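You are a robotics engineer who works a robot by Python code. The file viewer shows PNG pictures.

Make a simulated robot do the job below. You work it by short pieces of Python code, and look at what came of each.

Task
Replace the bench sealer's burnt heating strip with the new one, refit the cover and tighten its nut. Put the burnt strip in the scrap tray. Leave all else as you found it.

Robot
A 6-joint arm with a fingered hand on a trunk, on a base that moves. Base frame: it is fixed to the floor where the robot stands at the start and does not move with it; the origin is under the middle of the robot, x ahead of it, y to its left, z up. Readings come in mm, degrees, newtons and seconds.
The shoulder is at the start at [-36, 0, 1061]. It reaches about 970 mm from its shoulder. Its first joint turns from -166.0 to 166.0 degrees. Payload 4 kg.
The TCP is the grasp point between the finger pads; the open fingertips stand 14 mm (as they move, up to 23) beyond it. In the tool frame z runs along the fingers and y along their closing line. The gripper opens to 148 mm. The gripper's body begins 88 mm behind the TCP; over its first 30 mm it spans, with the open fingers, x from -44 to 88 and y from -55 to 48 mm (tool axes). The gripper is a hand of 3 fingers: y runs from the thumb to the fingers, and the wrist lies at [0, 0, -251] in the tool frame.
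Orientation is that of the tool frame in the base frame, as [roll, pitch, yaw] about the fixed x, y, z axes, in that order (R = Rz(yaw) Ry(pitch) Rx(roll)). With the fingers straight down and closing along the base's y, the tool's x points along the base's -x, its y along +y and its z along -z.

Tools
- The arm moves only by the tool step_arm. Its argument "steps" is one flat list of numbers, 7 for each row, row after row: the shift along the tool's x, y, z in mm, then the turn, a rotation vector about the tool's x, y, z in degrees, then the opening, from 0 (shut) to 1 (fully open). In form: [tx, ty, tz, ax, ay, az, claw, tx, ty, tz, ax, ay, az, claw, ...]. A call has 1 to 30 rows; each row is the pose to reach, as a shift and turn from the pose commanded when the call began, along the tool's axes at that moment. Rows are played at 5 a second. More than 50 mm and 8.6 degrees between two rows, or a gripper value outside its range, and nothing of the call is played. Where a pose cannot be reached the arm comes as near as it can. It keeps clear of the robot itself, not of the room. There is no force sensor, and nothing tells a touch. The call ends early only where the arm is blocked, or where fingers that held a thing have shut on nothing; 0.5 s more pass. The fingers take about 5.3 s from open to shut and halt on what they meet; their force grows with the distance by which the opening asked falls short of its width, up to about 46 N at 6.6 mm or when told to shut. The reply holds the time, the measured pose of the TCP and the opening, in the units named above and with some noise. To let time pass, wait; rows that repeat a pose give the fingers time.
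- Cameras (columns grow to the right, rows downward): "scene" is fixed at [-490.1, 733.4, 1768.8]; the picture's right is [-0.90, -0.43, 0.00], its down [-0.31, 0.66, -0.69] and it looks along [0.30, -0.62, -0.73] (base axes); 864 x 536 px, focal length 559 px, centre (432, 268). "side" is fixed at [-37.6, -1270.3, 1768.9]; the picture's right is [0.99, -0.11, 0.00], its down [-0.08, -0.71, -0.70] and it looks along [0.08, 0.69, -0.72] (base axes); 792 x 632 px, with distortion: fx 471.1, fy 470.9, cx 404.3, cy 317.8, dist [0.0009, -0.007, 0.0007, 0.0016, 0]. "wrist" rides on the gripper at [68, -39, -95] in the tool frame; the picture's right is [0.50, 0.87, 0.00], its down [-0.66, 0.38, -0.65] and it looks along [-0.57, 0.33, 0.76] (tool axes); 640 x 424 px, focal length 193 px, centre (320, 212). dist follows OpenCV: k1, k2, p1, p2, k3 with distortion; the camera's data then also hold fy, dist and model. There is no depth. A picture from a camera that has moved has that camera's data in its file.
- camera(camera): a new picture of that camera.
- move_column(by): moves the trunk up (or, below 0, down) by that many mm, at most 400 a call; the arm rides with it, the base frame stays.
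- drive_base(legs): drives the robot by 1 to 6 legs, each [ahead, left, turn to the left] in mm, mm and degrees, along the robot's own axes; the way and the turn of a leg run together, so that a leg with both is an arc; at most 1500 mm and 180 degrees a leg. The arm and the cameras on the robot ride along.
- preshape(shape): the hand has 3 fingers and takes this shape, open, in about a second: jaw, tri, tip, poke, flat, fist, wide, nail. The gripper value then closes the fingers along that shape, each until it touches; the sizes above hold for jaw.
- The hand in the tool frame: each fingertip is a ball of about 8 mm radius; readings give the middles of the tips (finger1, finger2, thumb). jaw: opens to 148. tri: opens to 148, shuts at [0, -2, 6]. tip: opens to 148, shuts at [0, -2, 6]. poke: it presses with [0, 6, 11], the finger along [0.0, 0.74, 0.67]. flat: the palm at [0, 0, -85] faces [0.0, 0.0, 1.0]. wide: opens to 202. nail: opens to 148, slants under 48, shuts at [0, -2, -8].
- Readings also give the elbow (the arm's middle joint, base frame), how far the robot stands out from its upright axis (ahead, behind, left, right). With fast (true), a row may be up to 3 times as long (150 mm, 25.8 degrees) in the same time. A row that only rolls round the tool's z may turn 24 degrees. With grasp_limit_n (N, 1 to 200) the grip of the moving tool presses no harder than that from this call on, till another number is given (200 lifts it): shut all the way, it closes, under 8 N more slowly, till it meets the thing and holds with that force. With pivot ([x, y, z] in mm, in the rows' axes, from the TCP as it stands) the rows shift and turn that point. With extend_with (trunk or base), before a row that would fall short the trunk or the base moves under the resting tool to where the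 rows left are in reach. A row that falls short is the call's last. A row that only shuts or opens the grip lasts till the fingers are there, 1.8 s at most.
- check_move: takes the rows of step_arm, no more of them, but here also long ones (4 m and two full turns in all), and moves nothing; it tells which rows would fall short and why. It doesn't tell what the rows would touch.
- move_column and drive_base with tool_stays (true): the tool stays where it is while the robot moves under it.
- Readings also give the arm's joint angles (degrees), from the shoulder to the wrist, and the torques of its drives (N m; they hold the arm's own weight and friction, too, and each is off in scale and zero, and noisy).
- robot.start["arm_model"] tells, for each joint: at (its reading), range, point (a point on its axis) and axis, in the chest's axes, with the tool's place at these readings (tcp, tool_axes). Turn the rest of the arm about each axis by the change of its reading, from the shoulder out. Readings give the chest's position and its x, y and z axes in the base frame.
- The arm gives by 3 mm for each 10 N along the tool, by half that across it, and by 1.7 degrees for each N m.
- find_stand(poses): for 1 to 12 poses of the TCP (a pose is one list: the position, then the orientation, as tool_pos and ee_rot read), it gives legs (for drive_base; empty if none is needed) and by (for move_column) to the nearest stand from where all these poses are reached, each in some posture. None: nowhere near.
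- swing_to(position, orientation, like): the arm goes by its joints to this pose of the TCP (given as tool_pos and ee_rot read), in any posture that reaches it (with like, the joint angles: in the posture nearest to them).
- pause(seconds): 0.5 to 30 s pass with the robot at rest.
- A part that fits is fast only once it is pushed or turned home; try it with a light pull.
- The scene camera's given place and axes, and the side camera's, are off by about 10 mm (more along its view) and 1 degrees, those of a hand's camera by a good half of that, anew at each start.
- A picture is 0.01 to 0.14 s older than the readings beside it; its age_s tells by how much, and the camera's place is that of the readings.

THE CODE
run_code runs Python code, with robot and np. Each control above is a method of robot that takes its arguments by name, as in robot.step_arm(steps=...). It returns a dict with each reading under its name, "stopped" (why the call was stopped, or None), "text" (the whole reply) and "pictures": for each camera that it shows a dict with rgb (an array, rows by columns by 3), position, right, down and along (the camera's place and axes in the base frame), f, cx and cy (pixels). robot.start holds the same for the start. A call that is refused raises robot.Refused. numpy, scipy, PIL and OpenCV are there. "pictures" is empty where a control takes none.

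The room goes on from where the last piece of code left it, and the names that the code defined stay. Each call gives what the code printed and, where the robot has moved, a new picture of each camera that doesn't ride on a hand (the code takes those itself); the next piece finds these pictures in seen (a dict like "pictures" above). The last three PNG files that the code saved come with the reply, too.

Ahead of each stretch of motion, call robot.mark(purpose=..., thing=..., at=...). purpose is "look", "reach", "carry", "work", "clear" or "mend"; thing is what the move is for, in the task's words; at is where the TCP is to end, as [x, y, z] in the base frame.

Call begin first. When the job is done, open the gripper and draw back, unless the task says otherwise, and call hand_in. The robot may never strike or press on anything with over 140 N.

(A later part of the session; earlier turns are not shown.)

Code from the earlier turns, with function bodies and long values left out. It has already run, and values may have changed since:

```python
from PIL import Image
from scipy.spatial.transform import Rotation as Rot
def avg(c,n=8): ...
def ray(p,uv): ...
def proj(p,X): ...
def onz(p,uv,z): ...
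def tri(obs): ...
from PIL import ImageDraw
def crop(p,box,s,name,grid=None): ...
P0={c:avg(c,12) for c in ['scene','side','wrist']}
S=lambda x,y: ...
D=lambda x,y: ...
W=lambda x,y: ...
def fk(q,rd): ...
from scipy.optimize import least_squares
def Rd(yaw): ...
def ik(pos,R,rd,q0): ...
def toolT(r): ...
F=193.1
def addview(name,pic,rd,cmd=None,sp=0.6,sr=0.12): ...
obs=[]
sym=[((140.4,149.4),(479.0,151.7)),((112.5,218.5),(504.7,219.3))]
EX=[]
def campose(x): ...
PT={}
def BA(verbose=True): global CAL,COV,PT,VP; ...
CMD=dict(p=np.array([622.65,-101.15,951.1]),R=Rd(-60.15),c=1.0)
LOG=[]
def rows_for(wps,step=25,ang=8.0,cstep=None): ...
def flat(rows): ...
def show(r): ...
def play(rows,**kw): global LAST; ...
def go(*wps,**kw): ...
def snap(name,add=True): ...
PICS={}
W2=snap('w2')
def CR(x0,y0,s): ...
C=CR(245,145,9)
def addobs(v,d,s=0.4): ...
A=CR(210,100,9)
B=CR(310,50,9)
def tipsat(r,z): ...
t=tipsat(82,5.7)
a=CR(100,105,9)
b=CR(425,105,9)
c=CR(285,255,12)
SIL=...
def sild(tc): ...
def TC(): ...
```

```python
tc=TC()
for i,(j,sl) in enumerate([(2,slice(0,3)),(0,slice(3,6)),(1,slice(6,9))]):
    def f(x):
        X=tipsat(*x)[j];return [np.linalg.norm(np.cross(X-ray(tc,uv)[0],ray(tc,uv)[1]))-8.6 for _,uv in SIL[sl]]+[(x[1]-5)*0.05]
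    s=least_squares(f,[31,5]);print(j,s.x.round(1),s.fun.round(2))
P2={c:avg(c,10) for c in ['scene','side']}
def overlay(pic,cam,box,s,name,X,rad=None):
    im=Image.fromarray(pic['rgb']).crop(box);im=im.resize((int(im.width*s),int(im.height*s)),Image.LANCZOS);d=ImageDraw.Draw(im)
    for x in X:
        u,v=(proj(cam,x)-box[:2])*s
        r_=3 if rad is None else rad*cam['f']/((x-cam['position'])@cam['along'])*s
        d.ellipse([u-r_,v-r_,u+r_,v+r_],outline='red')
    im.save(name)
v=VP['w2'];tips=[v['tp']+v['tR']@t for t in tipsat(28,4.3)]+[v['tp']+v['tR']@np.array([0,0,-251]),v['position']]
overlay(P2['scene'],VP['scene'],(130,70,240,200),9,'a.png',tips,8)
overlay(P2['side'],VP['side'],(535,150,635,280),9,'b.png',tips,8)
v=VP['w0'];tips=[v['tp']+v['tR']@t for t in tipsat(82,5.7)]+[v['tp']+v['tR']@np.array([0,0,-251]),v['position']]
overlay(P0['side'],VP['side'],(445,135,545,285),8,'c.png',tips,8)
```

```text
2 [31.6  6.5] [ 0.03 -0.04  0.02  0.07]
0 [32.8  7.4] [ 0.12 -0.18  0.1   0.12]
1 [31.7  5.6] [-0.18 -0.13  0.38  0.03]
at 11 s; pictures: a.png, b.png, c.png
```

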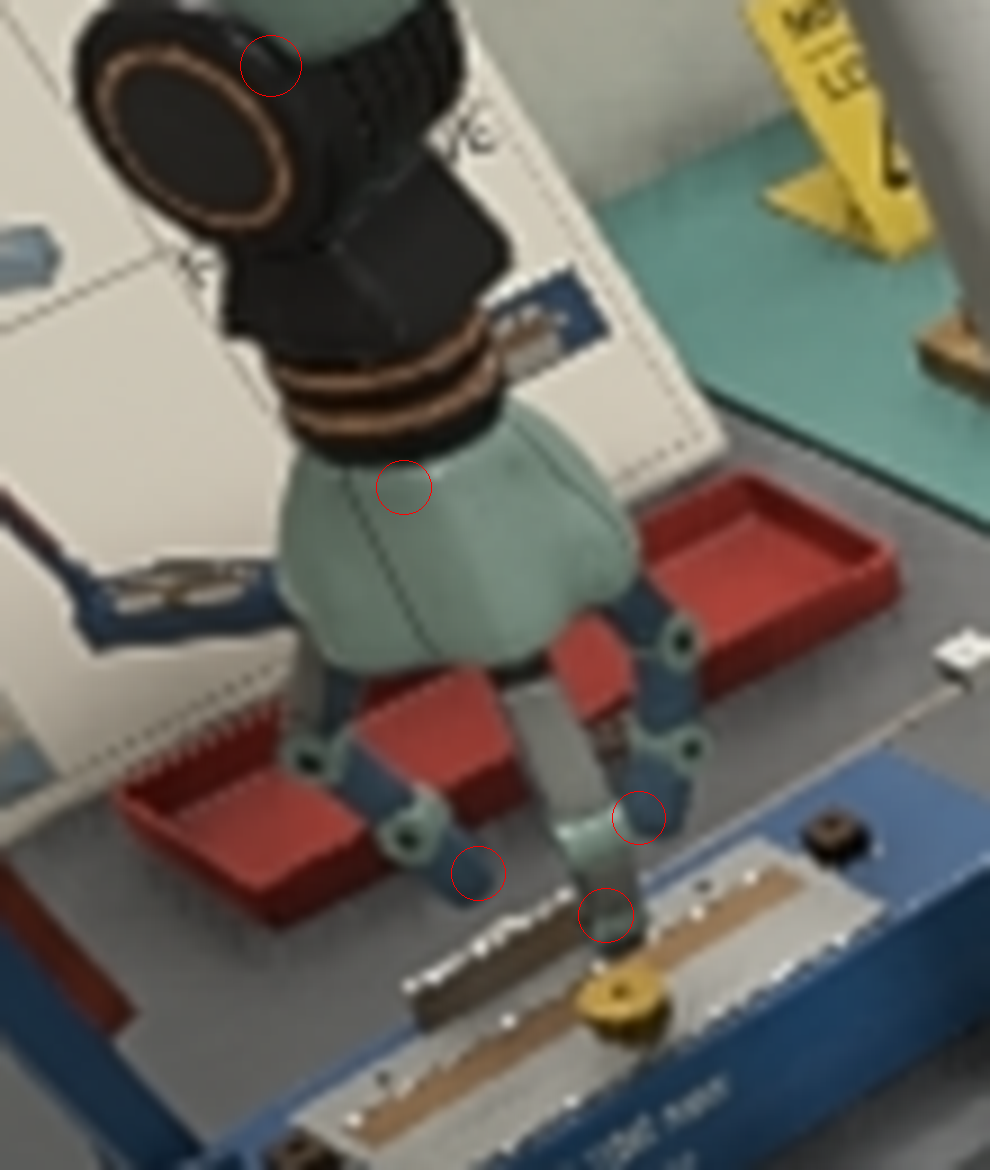

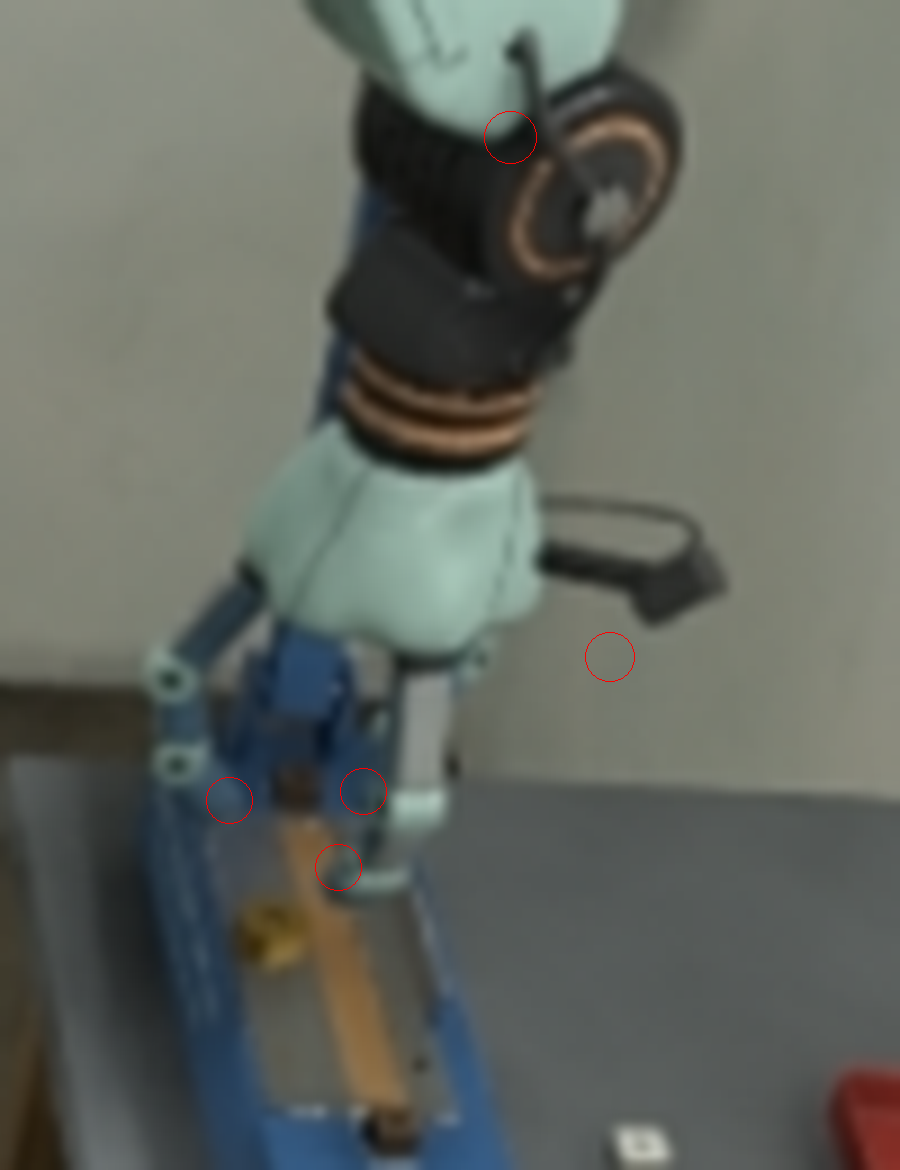

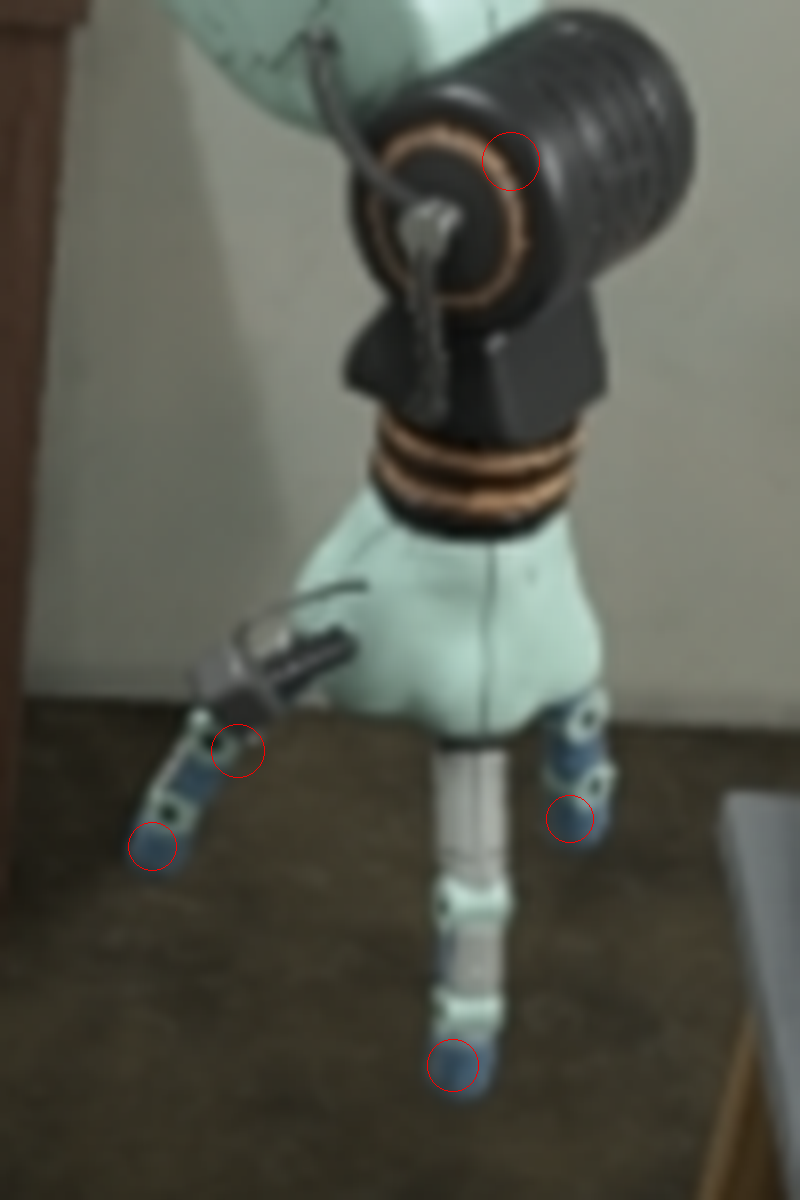

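```python
t=tipsat(32,6)
for i,j in enumerate([2,2,2,0,0,0,1,1,1]): SIL[i]=(t[j],SIL[i][1])
EX.append(lambda P,tc:np.array([P[k][2]-P['oldA'][2] for k in ['A1','A2','A3','A4','B1','B2','B3','B4']]+[P[k][2]-P['hole_-y'][2] for k in ['win_far_+y','win_far_-y','win_near_+y','win_near_-y']]+[P['tabA'][2]-P['tabB'][2]])/0.4)
BA(False);print(sild(TC()).round(1));print({k:PT[k].round(1) for k in ['nut','hole_-y','oldA','oldB','tabA','tabB']})
off=VP['w2']['tp']-CMD['p'];print(off)
go(dict(p=[PT['nut'][0]-off[0],PT['nut'][1]-off[1],841],step=12))
W3=snap('w3')
crop(W3,(0,0,640,424),2,'b.png',20)
crop(W3,(245,145,385,275),9,'c.png',10)
```

```text
cost 54.9 n 152 cam [ 2.69 -4.74  8.46 -0.26  0.37 -0.07] +- [0.43 0.57 0.83 0.2  0.17 0.11]
[8.6 8.7 9.  8.9 8.2 8.  7.8 8.  8.5 8.7 8.5 8.2 8.7 8.6 8.3 8.2 8.2 8.1]
{'nut': array([ 606.4, -103.5,  835.1]), 'hole_-y': array([ 638.6, -170.5,  820.7]), 'oldA': array([ 614. , -206.9,  827.7]), 'oldB': array([651.4, -10.3, 827.7]), 'tabA': array([ 649.5, -151.9,  838.5]), 'tabB': array([664.2, -75.2, 838.5])}
[ 1.30019616 -0.84502512 -0.5778994 ]
t 12.7 stopped None pos [607.1, -105.0, 840.1] cmd [ 605.1 -102.7  841. ] rot [179.9, -0.1, -60.1] cmd [180.    0.  -60.2] w 49.0
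  q [-10.1, 16.8, 0.0, 125.6, -4.1, 27.8, 163.4] tau [-0.28, -15.6, -0.35, -4.6, -0.17, -0.03, 0.09] tips [[27.4, 16.2, 6.3], [-28.0, 16.7, 6.6], [-0.6, -32.6, 6.3]] trunk [-213.0, 104.0]
w3 [ 607.1 -105.   840.1] [ 607.  -103.6  838.8] [ 1.7997e+02 -1.6000e-01 -6.0060e+01] [179.9, -0.1, -60.1]
at 13 s; pictures: scene, side, b.png, c.png
```

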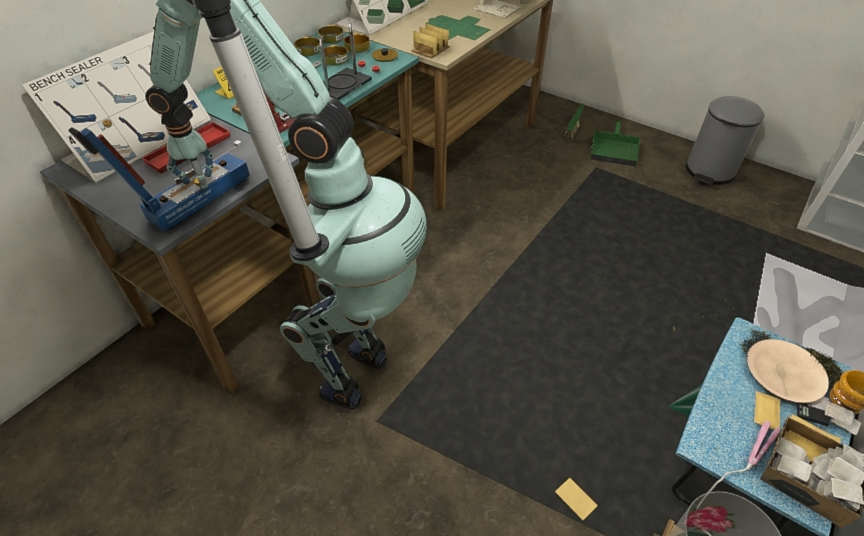

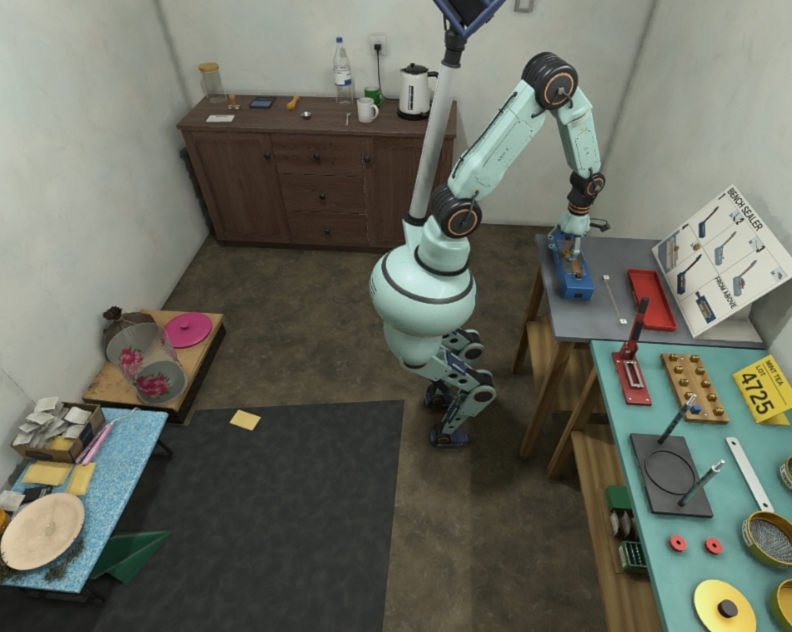

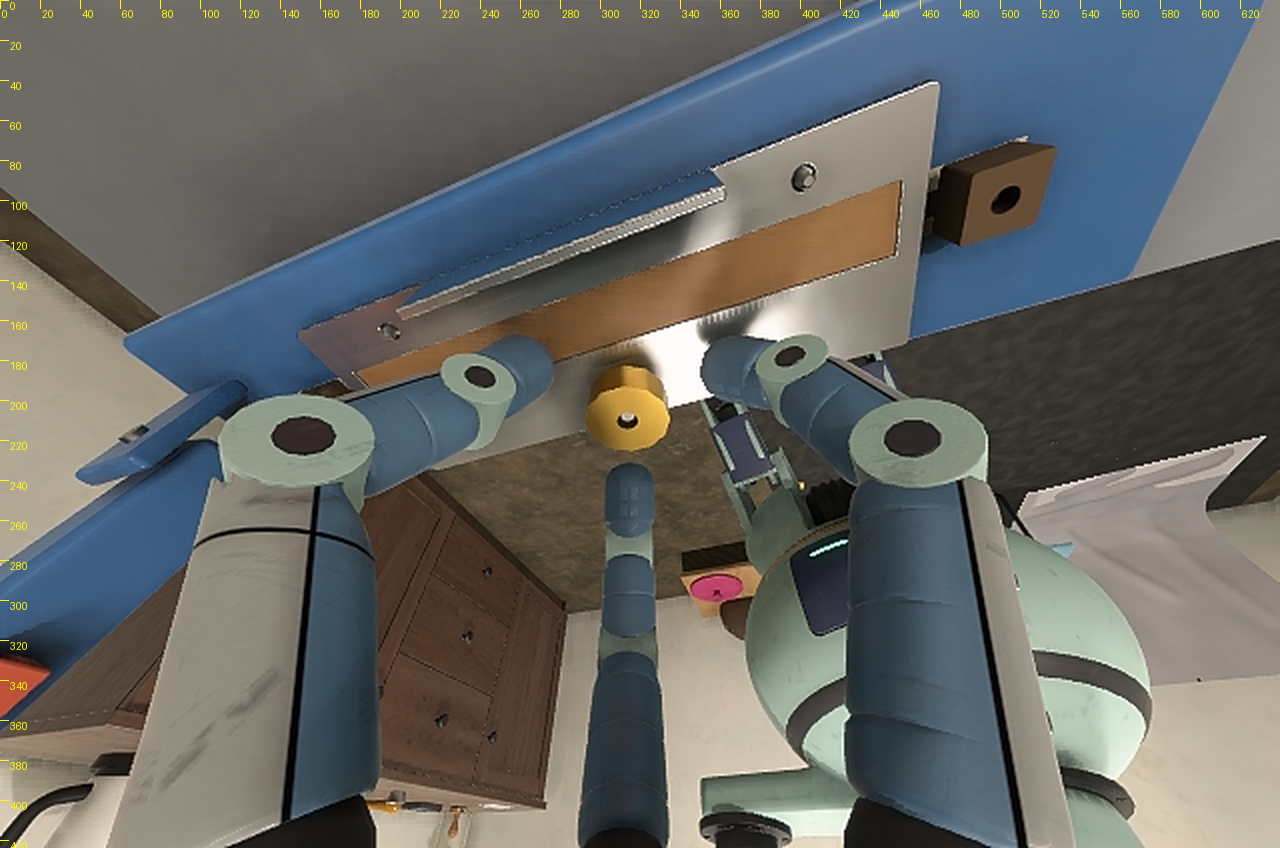

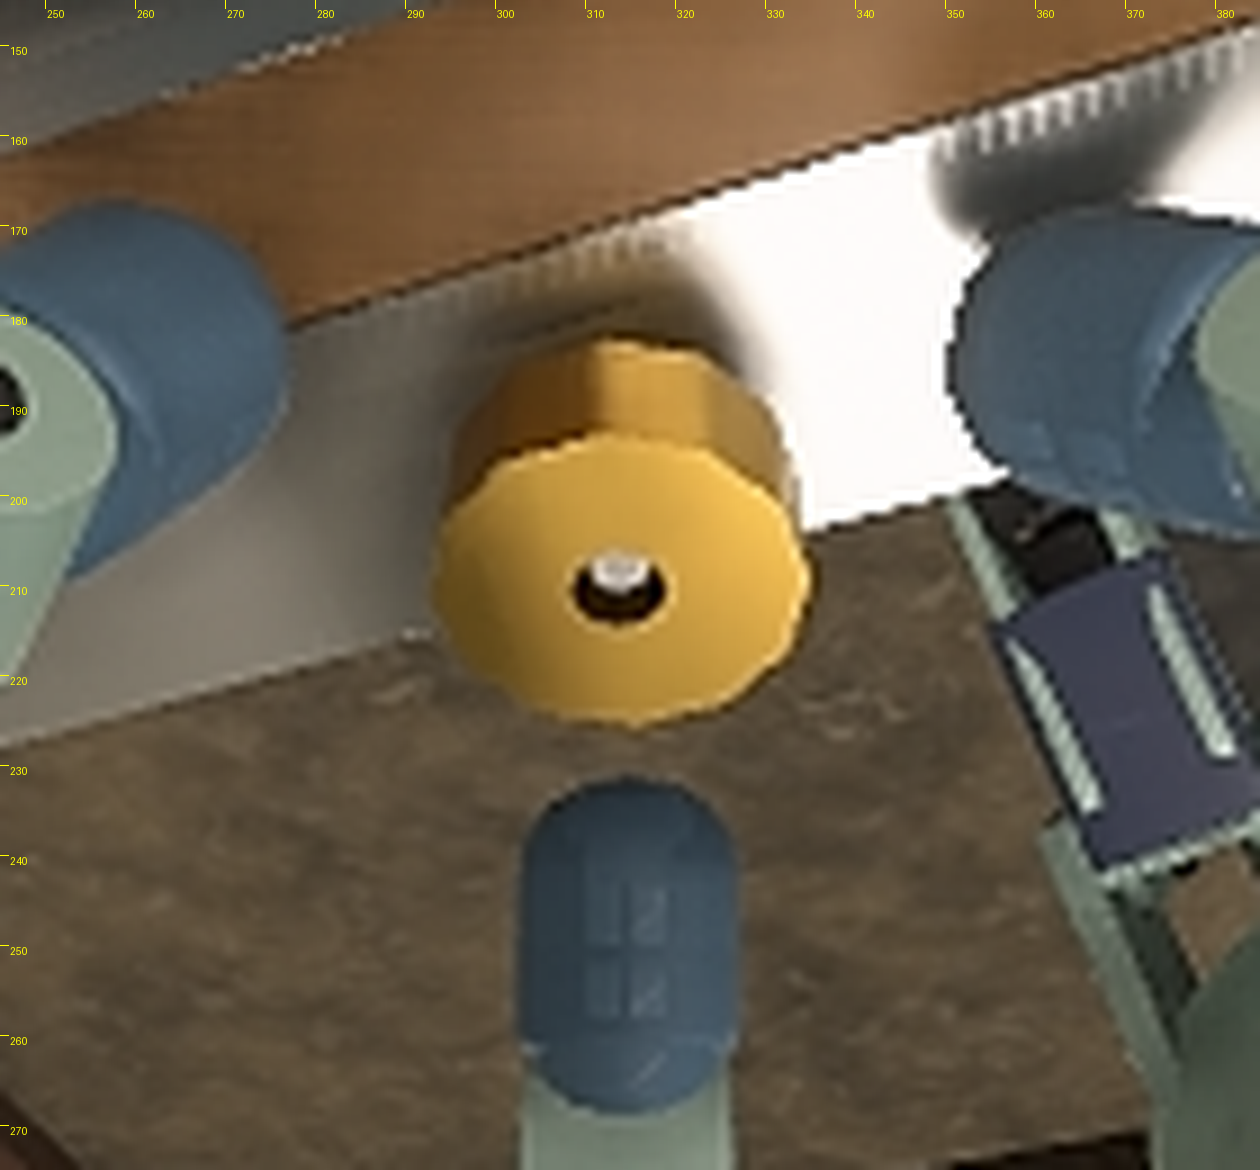

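```python
crop(W3,(135,125,245,205),10,'a.png',10)
crop(W3,(345,30,535,185),7,'b.png',10)
```

```text
at 13 s; pictures: a.png, b.png
```

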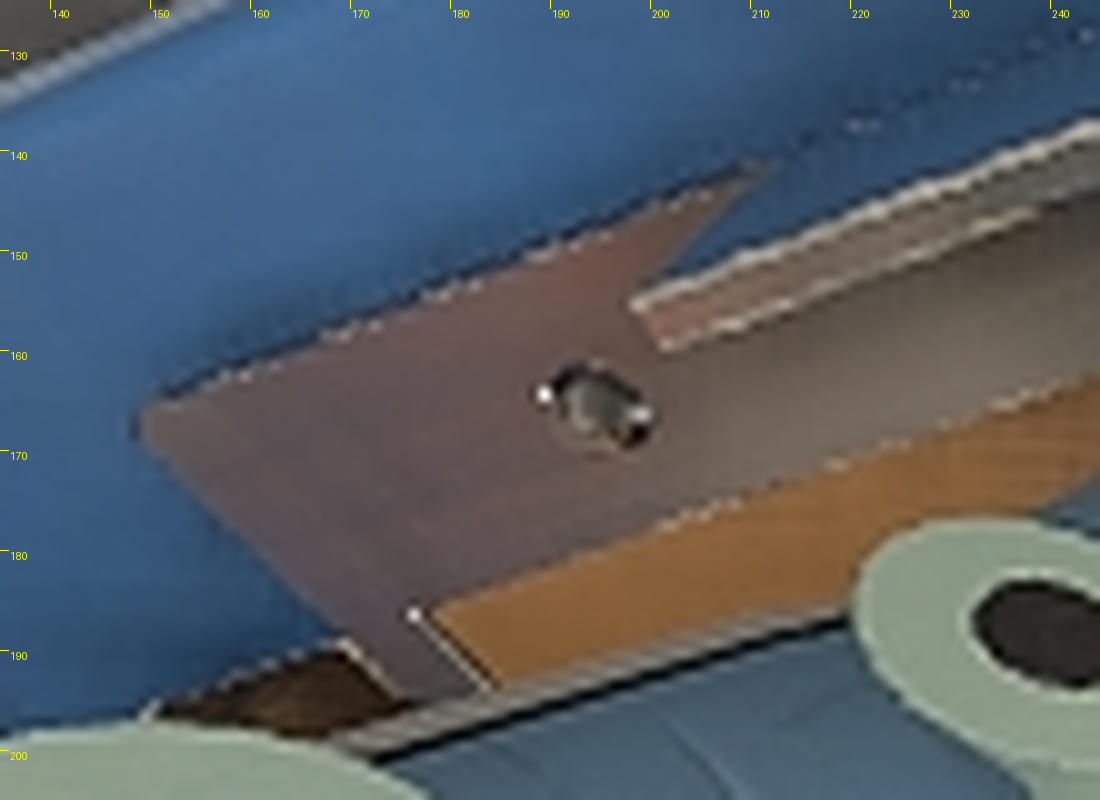

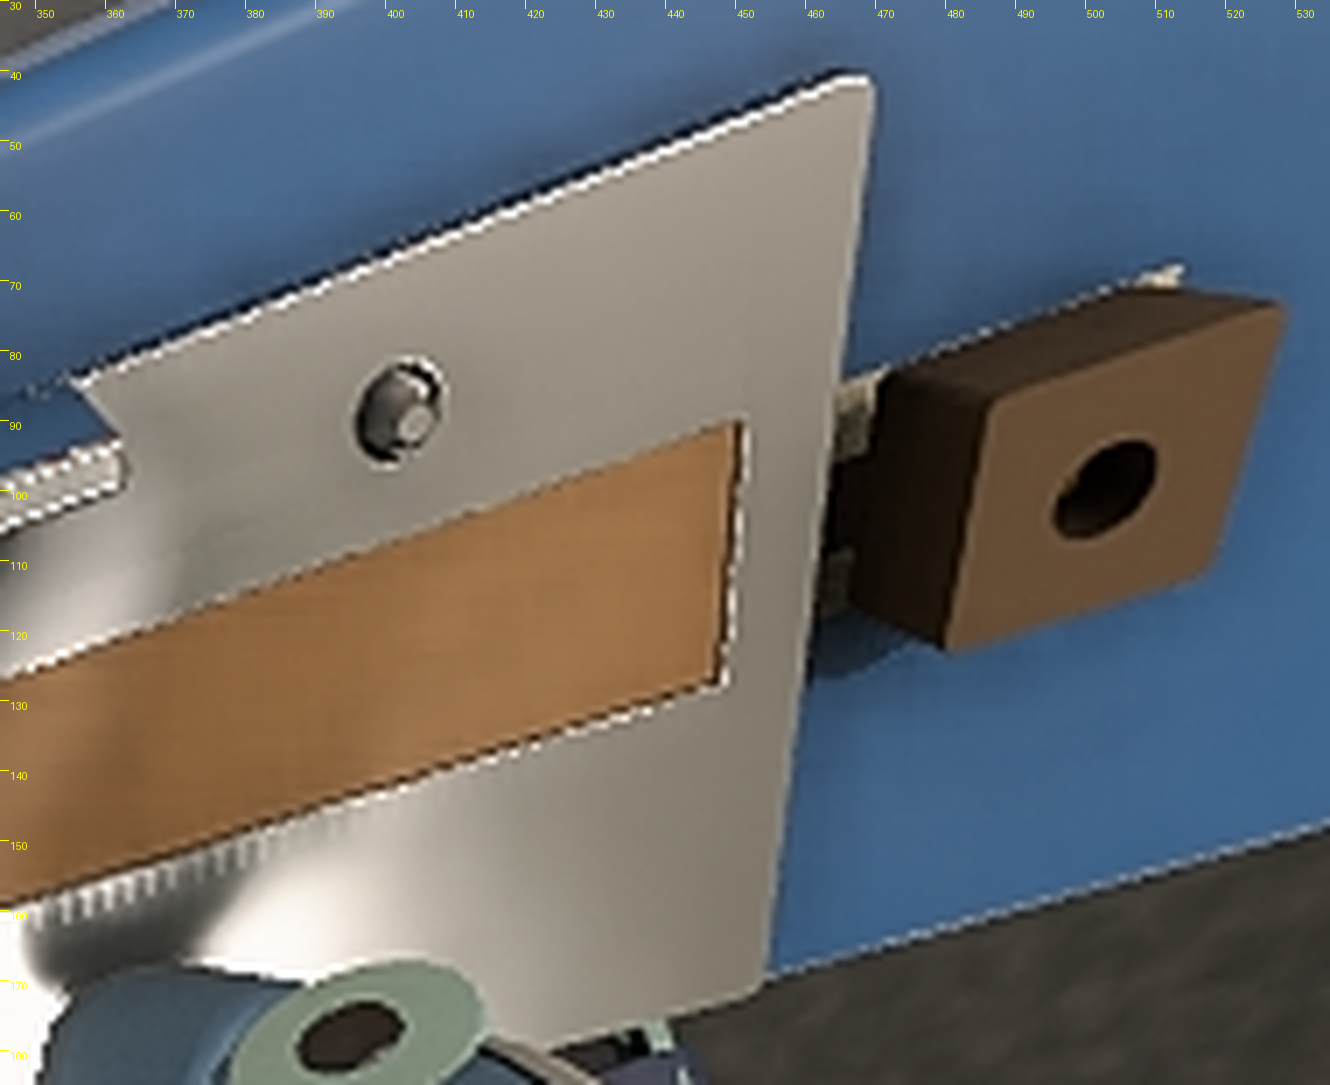

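```python
A=CR(135,125,10);B=CR(345,30,7)
addobs('w3',{'oldA':B(1105,489),'nut':C(619,588),'hole_+y':A(597,406),'hole_-y':B(398,412),'cov_near_-y':B(765,994),'cov_far_+y':A(125,415),'cov_far_-y':B(879,66),
 'win_far_+y':A(415,613),'win_far_-y':B(746,417),'win_near_-y':B(724,683),
 'A1':B(988,401),'A2':B(1289,302),'A3':B(1212,574),'A4':B(944,656),'tabA':B(122,463),'tabB':A(648,329)})
BA(False);print({k:PT[k].round(1) for k in ['nut','hole_-y','hole_+y','oldA','oldB','tabA','tabB']})
for n in ['w1','w2','w3']: print(n,VP[n]['tp'].round(1),Rot.from_matrix(VP[n]['tR']).as_euler('xyz',degrees=True).round(2))
print('nut-tcp',PT['nut']-VP['w3']['tp'])
z=PT['nut'][2]
print('nut dia',np.linalg.norm(onz(VP['w3'],C(430,590),z)-onz(VP['w3'],C(812,578),z)),'bore',np.linalg.norm(onz(VP['w3'],C(571,588),z)-onz(VP['w3'],C(667,588),z)))
z=PT['oldA'][2]
print('block',np.linalg.norm(PT['A1']-PT['A2']),np.linalg.norm(PT['A2']-PT['A3']),np.linalg.norm(PT['A3']-PT['A4']),np.linalg.norm(PT['A4']-PT['A1']),'hole',np.linalg.norm(onz(VP['w3'],B(1058,492),z)-onz(VP['w3'],B(1153,486),z)),'len',np.linalg.norm(PT['oldA']-PT['oldB']))
for zz in [816,817,818,819,820]: print(zz,onz(VP['w3'],B(895,372),zz).round(1),PT['A1'].round(1),onz(VP['w3'],B(1135,286),zz).round(1),PT['A2'].round(1))
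```

```text
cost 64.6 n 184 cam [ 2.8  -4.62  8.42 -0.2   0.32 -0.09] +- [0.41 0.55 0.82 0.18 0.16 0.11]
{'nut': array([ 606.5, -103.6,  835.2]), 'hole_-y': array([ 638.7, -170.5,  820.1]), 'hole_+y': array([661. , -53.3, 820.1]), 'oldA': array([ 614.2, -207. ,  827.4]), 'oldB': array([651.6, -10.2, 827.4]), 'tabA': array([ 649.8, -151.9,  838.9]), 'tabB': array([664.3, -75.3, 838.9])}
w1 [ 622.8 -101.4  950.5] [-179.99   -0.22  -60.11]
w2 [ 608.4 -104.5  884.2] [-179.97   -0.23  -60.09]
w3 [ 606.9 -104.3  839.7] [ 1.7999e+02 -1.1000e-01 -6.0080e+01]
nut-tcp [-0.41494697  0.73970156 -4.5334457 ]
nut dia 26.055157951952097 bore 6.550687279466315
block 15.644063478691645 15.480994953773436 15.644822660366676 15.758234829105648 hole 5.905770501170718 len 200.32235165807904
816 [ 622.9 -201.5  816. ] [ 623.3 -200.7  827.3] [ 620.4 -215.5  816. ] [ 620.2 -216.   827.5]
817 [ 623.4 -201.   817. ] [ 623.3 -200.7  827.3] [ 620.9 -214.8  817. ] [ 620.2 -216.   827.5]
818 [ 623.8 -200.5  818. ] [ 623.3 -200.7  827.3] [ 621.3 -214.2  818. ] [ 620.2 -216.   827.5]
819 [ 624.2 -200.   819. ] [ 623.3 -200.7  827.3] [ 621.8 -213.5  819. ] [ 620.2 -216.   827.5]
820 [ 624.7 -199.4  820. ] [ 623.3 -200.7  827.3] [ 622.3 -212.9  820. ] [ 620.2 -216.   827.5]
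at 13 s; pictures: none, as the robot has not moved
```

```python
go(dict(p=CMD['p']+[-0.4,0.7,-4.0]),dict(w=0))
W4=snap('w4')
robot.mark(purpose='work',thing='cover nut (unscrew)',at=[606.5,-103.6,836])
YAW=-60.15
def turn(d,dz=0,ang=20):
    global YAW
    n=int(np.ceil(abs(d)/ang));rows=[(CMD['p']+np.array([0,0,dz*i/n]),Rd(YAW+d*i/n),CMD['c']) for i in range(1,n+1)]
    r=play(rows);YAW+=d;return r
turn(110)
W5=snap('w5')
crop(W5,(0,0,640,424),2,'a.png',20)
crop(W4,(255,150,375,270),8,'b.png',10)
crop(W5,(255,150,375,270),8,'c.png',10)
```

```text
t 15.3 stopped None pos [605.8, -104.9, 835.8] cmd [ 604.7 -102.   837. ] rot [179.9, -0.2, -60.1] cmd [180.    0.  -60.2] w 21.4
  q [-10.3, 17.4, 0.0, 125.8, -4.5, 27.0, 164.0] tau [-2.0, -17.87, -0.34, -5.7, 0.21, 0.21, 0.15] tips [[14.6, 8.7, 5.9], [-13.6, 9.2, 4.8], [-0.6, -16.8, 5.2]] trunk [-213.0, 104.0]
w4 [ 605.8 -104.9  835.8] [ 606.6 -103.4  835. ] [179.92  -0.24 -60.07] [179.9, -0.2, -60.1]
t 17.4 stopped None pos [605.6, -104.9, 835.9] cmd [ 604.7 -102.   837. ] rot [179.7, 0.0, 50.1] cmd [180.    0.   49.8] w 21.2
  q [-10.3, 17.2, 0.0, 126.0, -4.4, 26.7, 53.8] tau [-1.61, -17.83, -0.43, -4.68, 0.19, 0.63, 0.05] tips [[14.0, 9.3, 5.5], [-14.4, 9.4, 5.7], [-0.3, -15.7, 3.7]] trunk [-213.0, 104.0]
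w5 [ 605.6 -104.9  835.9] [ 606.5 -105.1  835. ] [ 1.7967e+02 -3.0000e-02  5.0040e+01] [179.7, 0.0, 50.1]
at 17 s; pictures: scene, side, a.png, b.png, c.png
```

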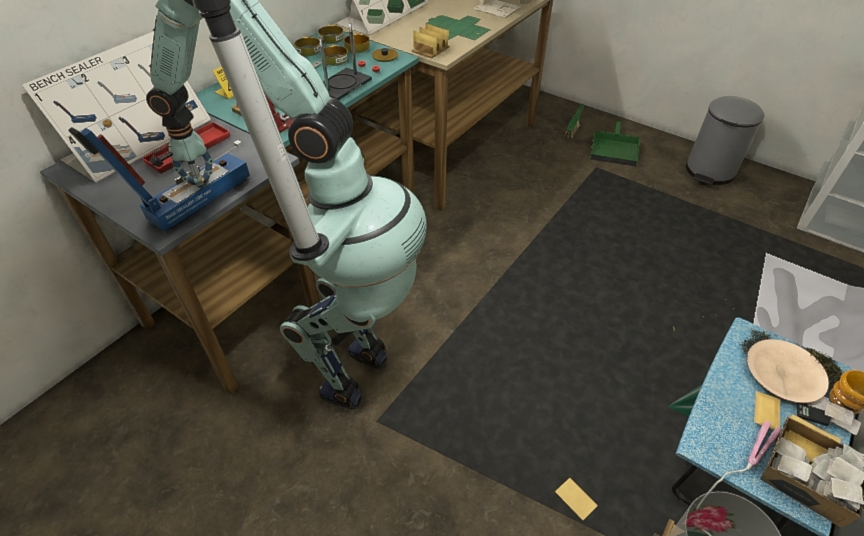

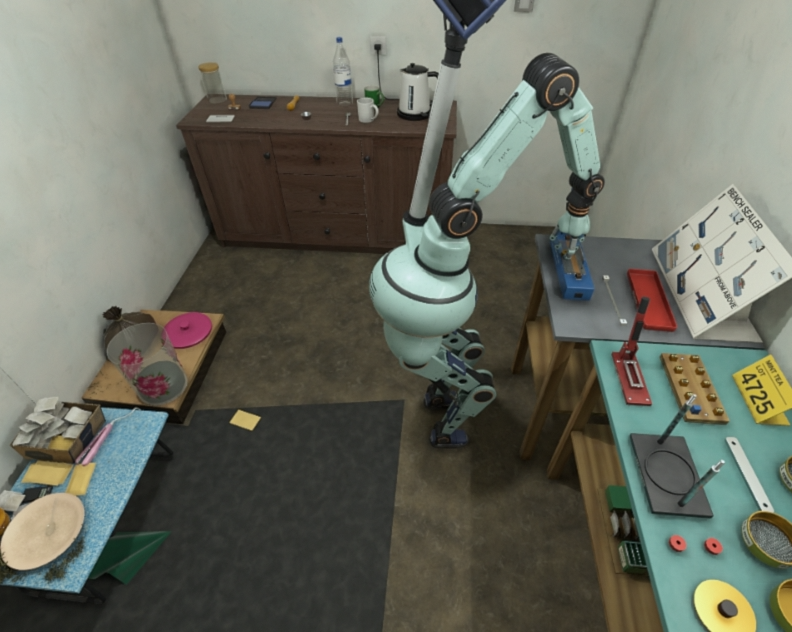

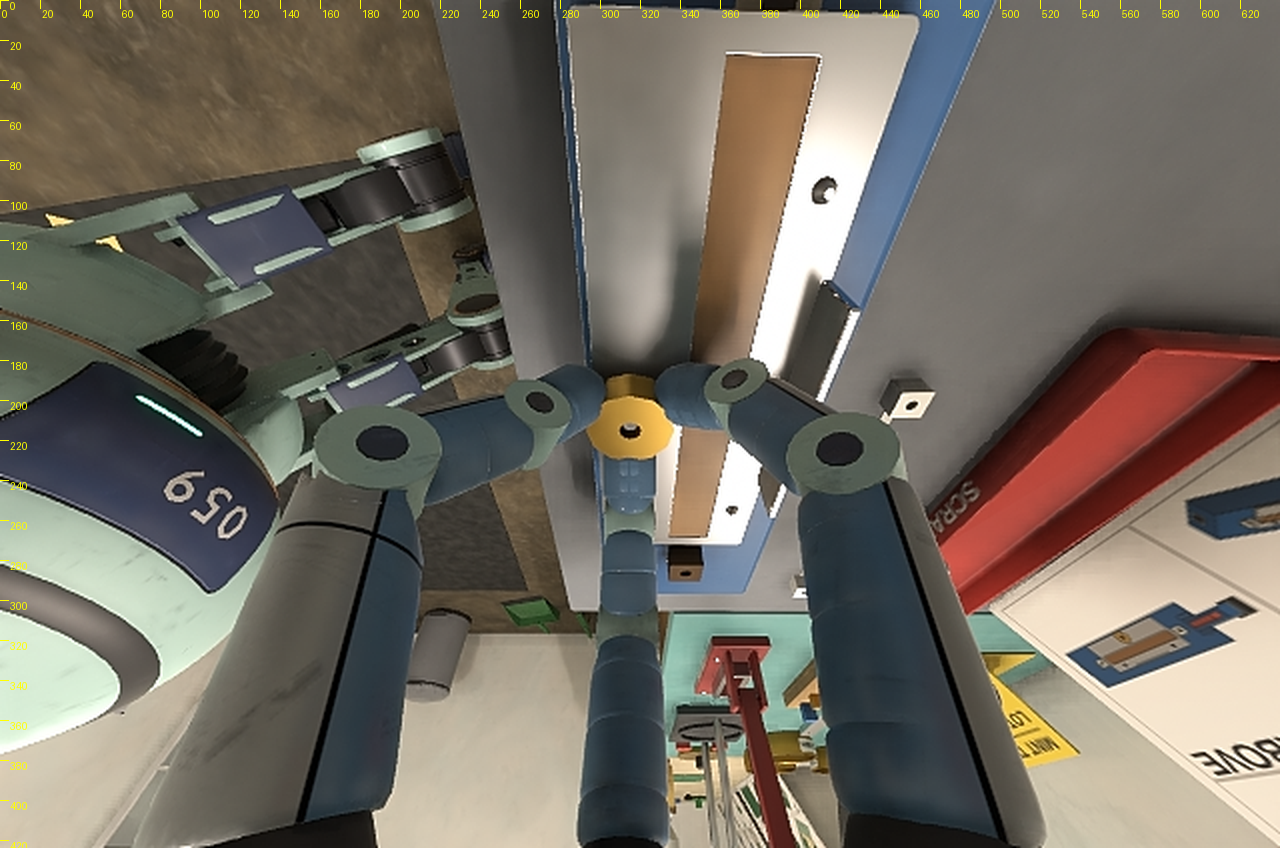

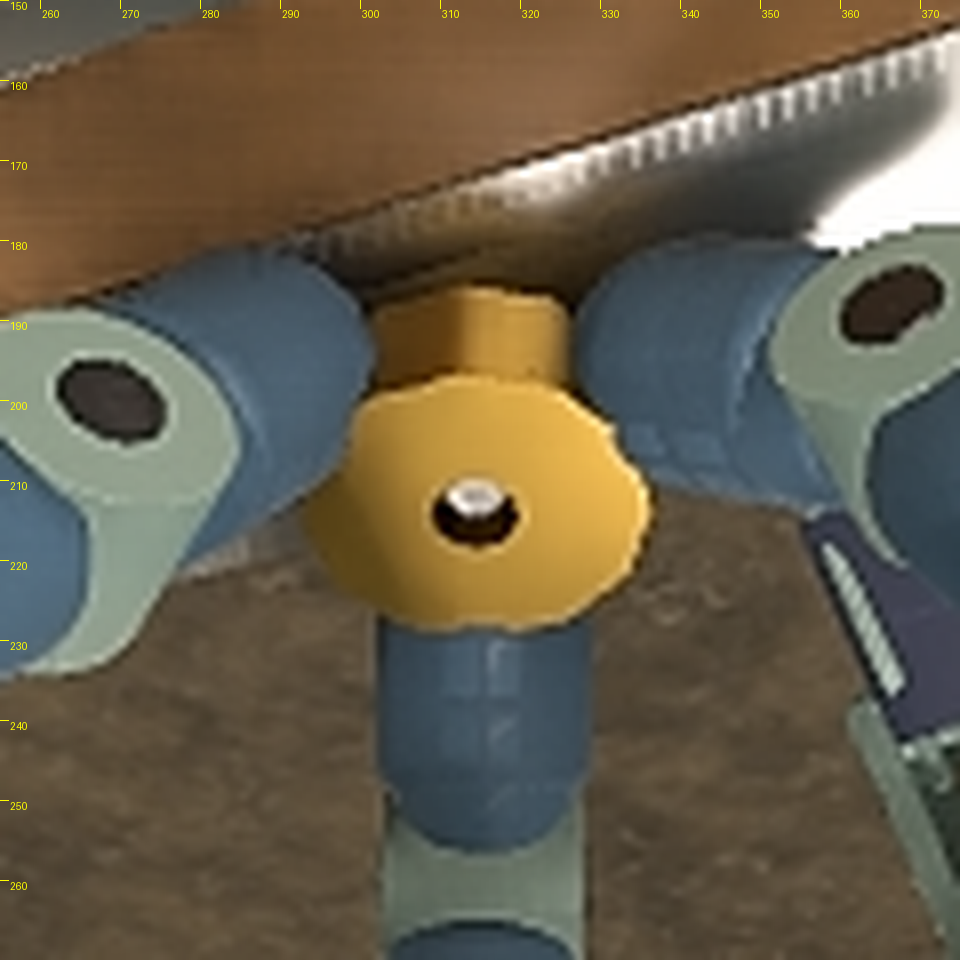

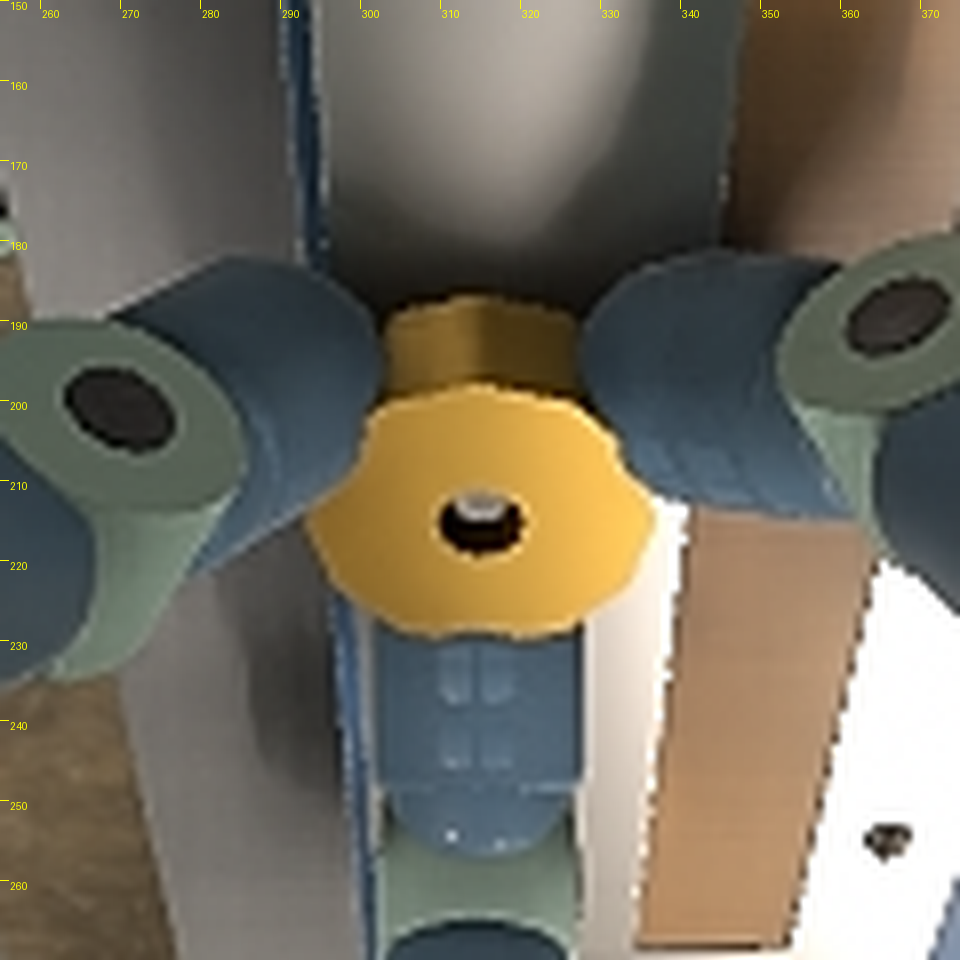

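```python
turn(110,1.2)
W6=snap('w6')
turn(108,1.3)
W7=snap('w7')
crop(W6,(0,0,640,424),2,'a.png',20)
crop(W7,(0,0,640,424),2,'b.png',20)
def strip_(pics,box,s,name):
    ims=[Image.fromarray(p['rgb']).crop(box) for p in pics];w,h=ims[0].size
    out=Image.new('RGB',(w*s*len(ims),h*s))
    for i,im in enumerate(ims): out.paste(im.resize((w*s,h*s),Image.LANCZOS),(i*w*s,0))
    out.save(name)
strip_([W4,W5,W6,W7],(290,175,340,240),7,'c.png')
```

```text
t 19.0 stopped None pos [606.3, -103.8, 835.8] cmd [ 604.7 -102.   838.2] rot [-180.0, -0.1, 160.0] cmd [180.    0.  159.9] w 21.2
  q [-10.0, 17.3, 0.0, 125.7, -3.8, 27.3, -56.9] tau [-2.14, -17.39, -0.42, -4.13, 0.12, 1.16, 0.08] tips [[15.1, 8.1, 4.4], [-14.1, 9.6, 4.7], [-0.3, -15.7, 3.7]] trunk [-213.0, 104.0]
w6 [ 606.3 -103.8  835.8] [ 607.5 -104.6  836.1] [-1.7991e+02 -7.0000e-02  1.6004e+02] [-180.0, -0.1, 160.0]
t 20.7 stopped None pos [606.7, -103.9, 836.8] cmd [ 604.7 -102.   839.5] rot [179.9, 0.0, -92.4] cmd [-180.     0.   -92.1] w 21.2
  q [-10.2, 17.2, 0.0, 125.7, -4.0, 27.3, -164.4] tau [-1.91, -19.34, -0.44, -4.93, 0.18, 0.89, 0.11] tips [[13.8, 9.2, 4.7], [-13.5, 7.5, 5.4], [-0.1, -16.9, 4.7]] trunk [-213.0, 104.0]
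w7 [ 606.7 -103.9  836.8] [ 607.  -103.3  835.5] [ 1.7988e+02  6.0000e-02 -9.2360e+01] [179.9, 0.0, -92.4]
at 21 s; pictures: scene, side, a.png, b.png, c.png
```

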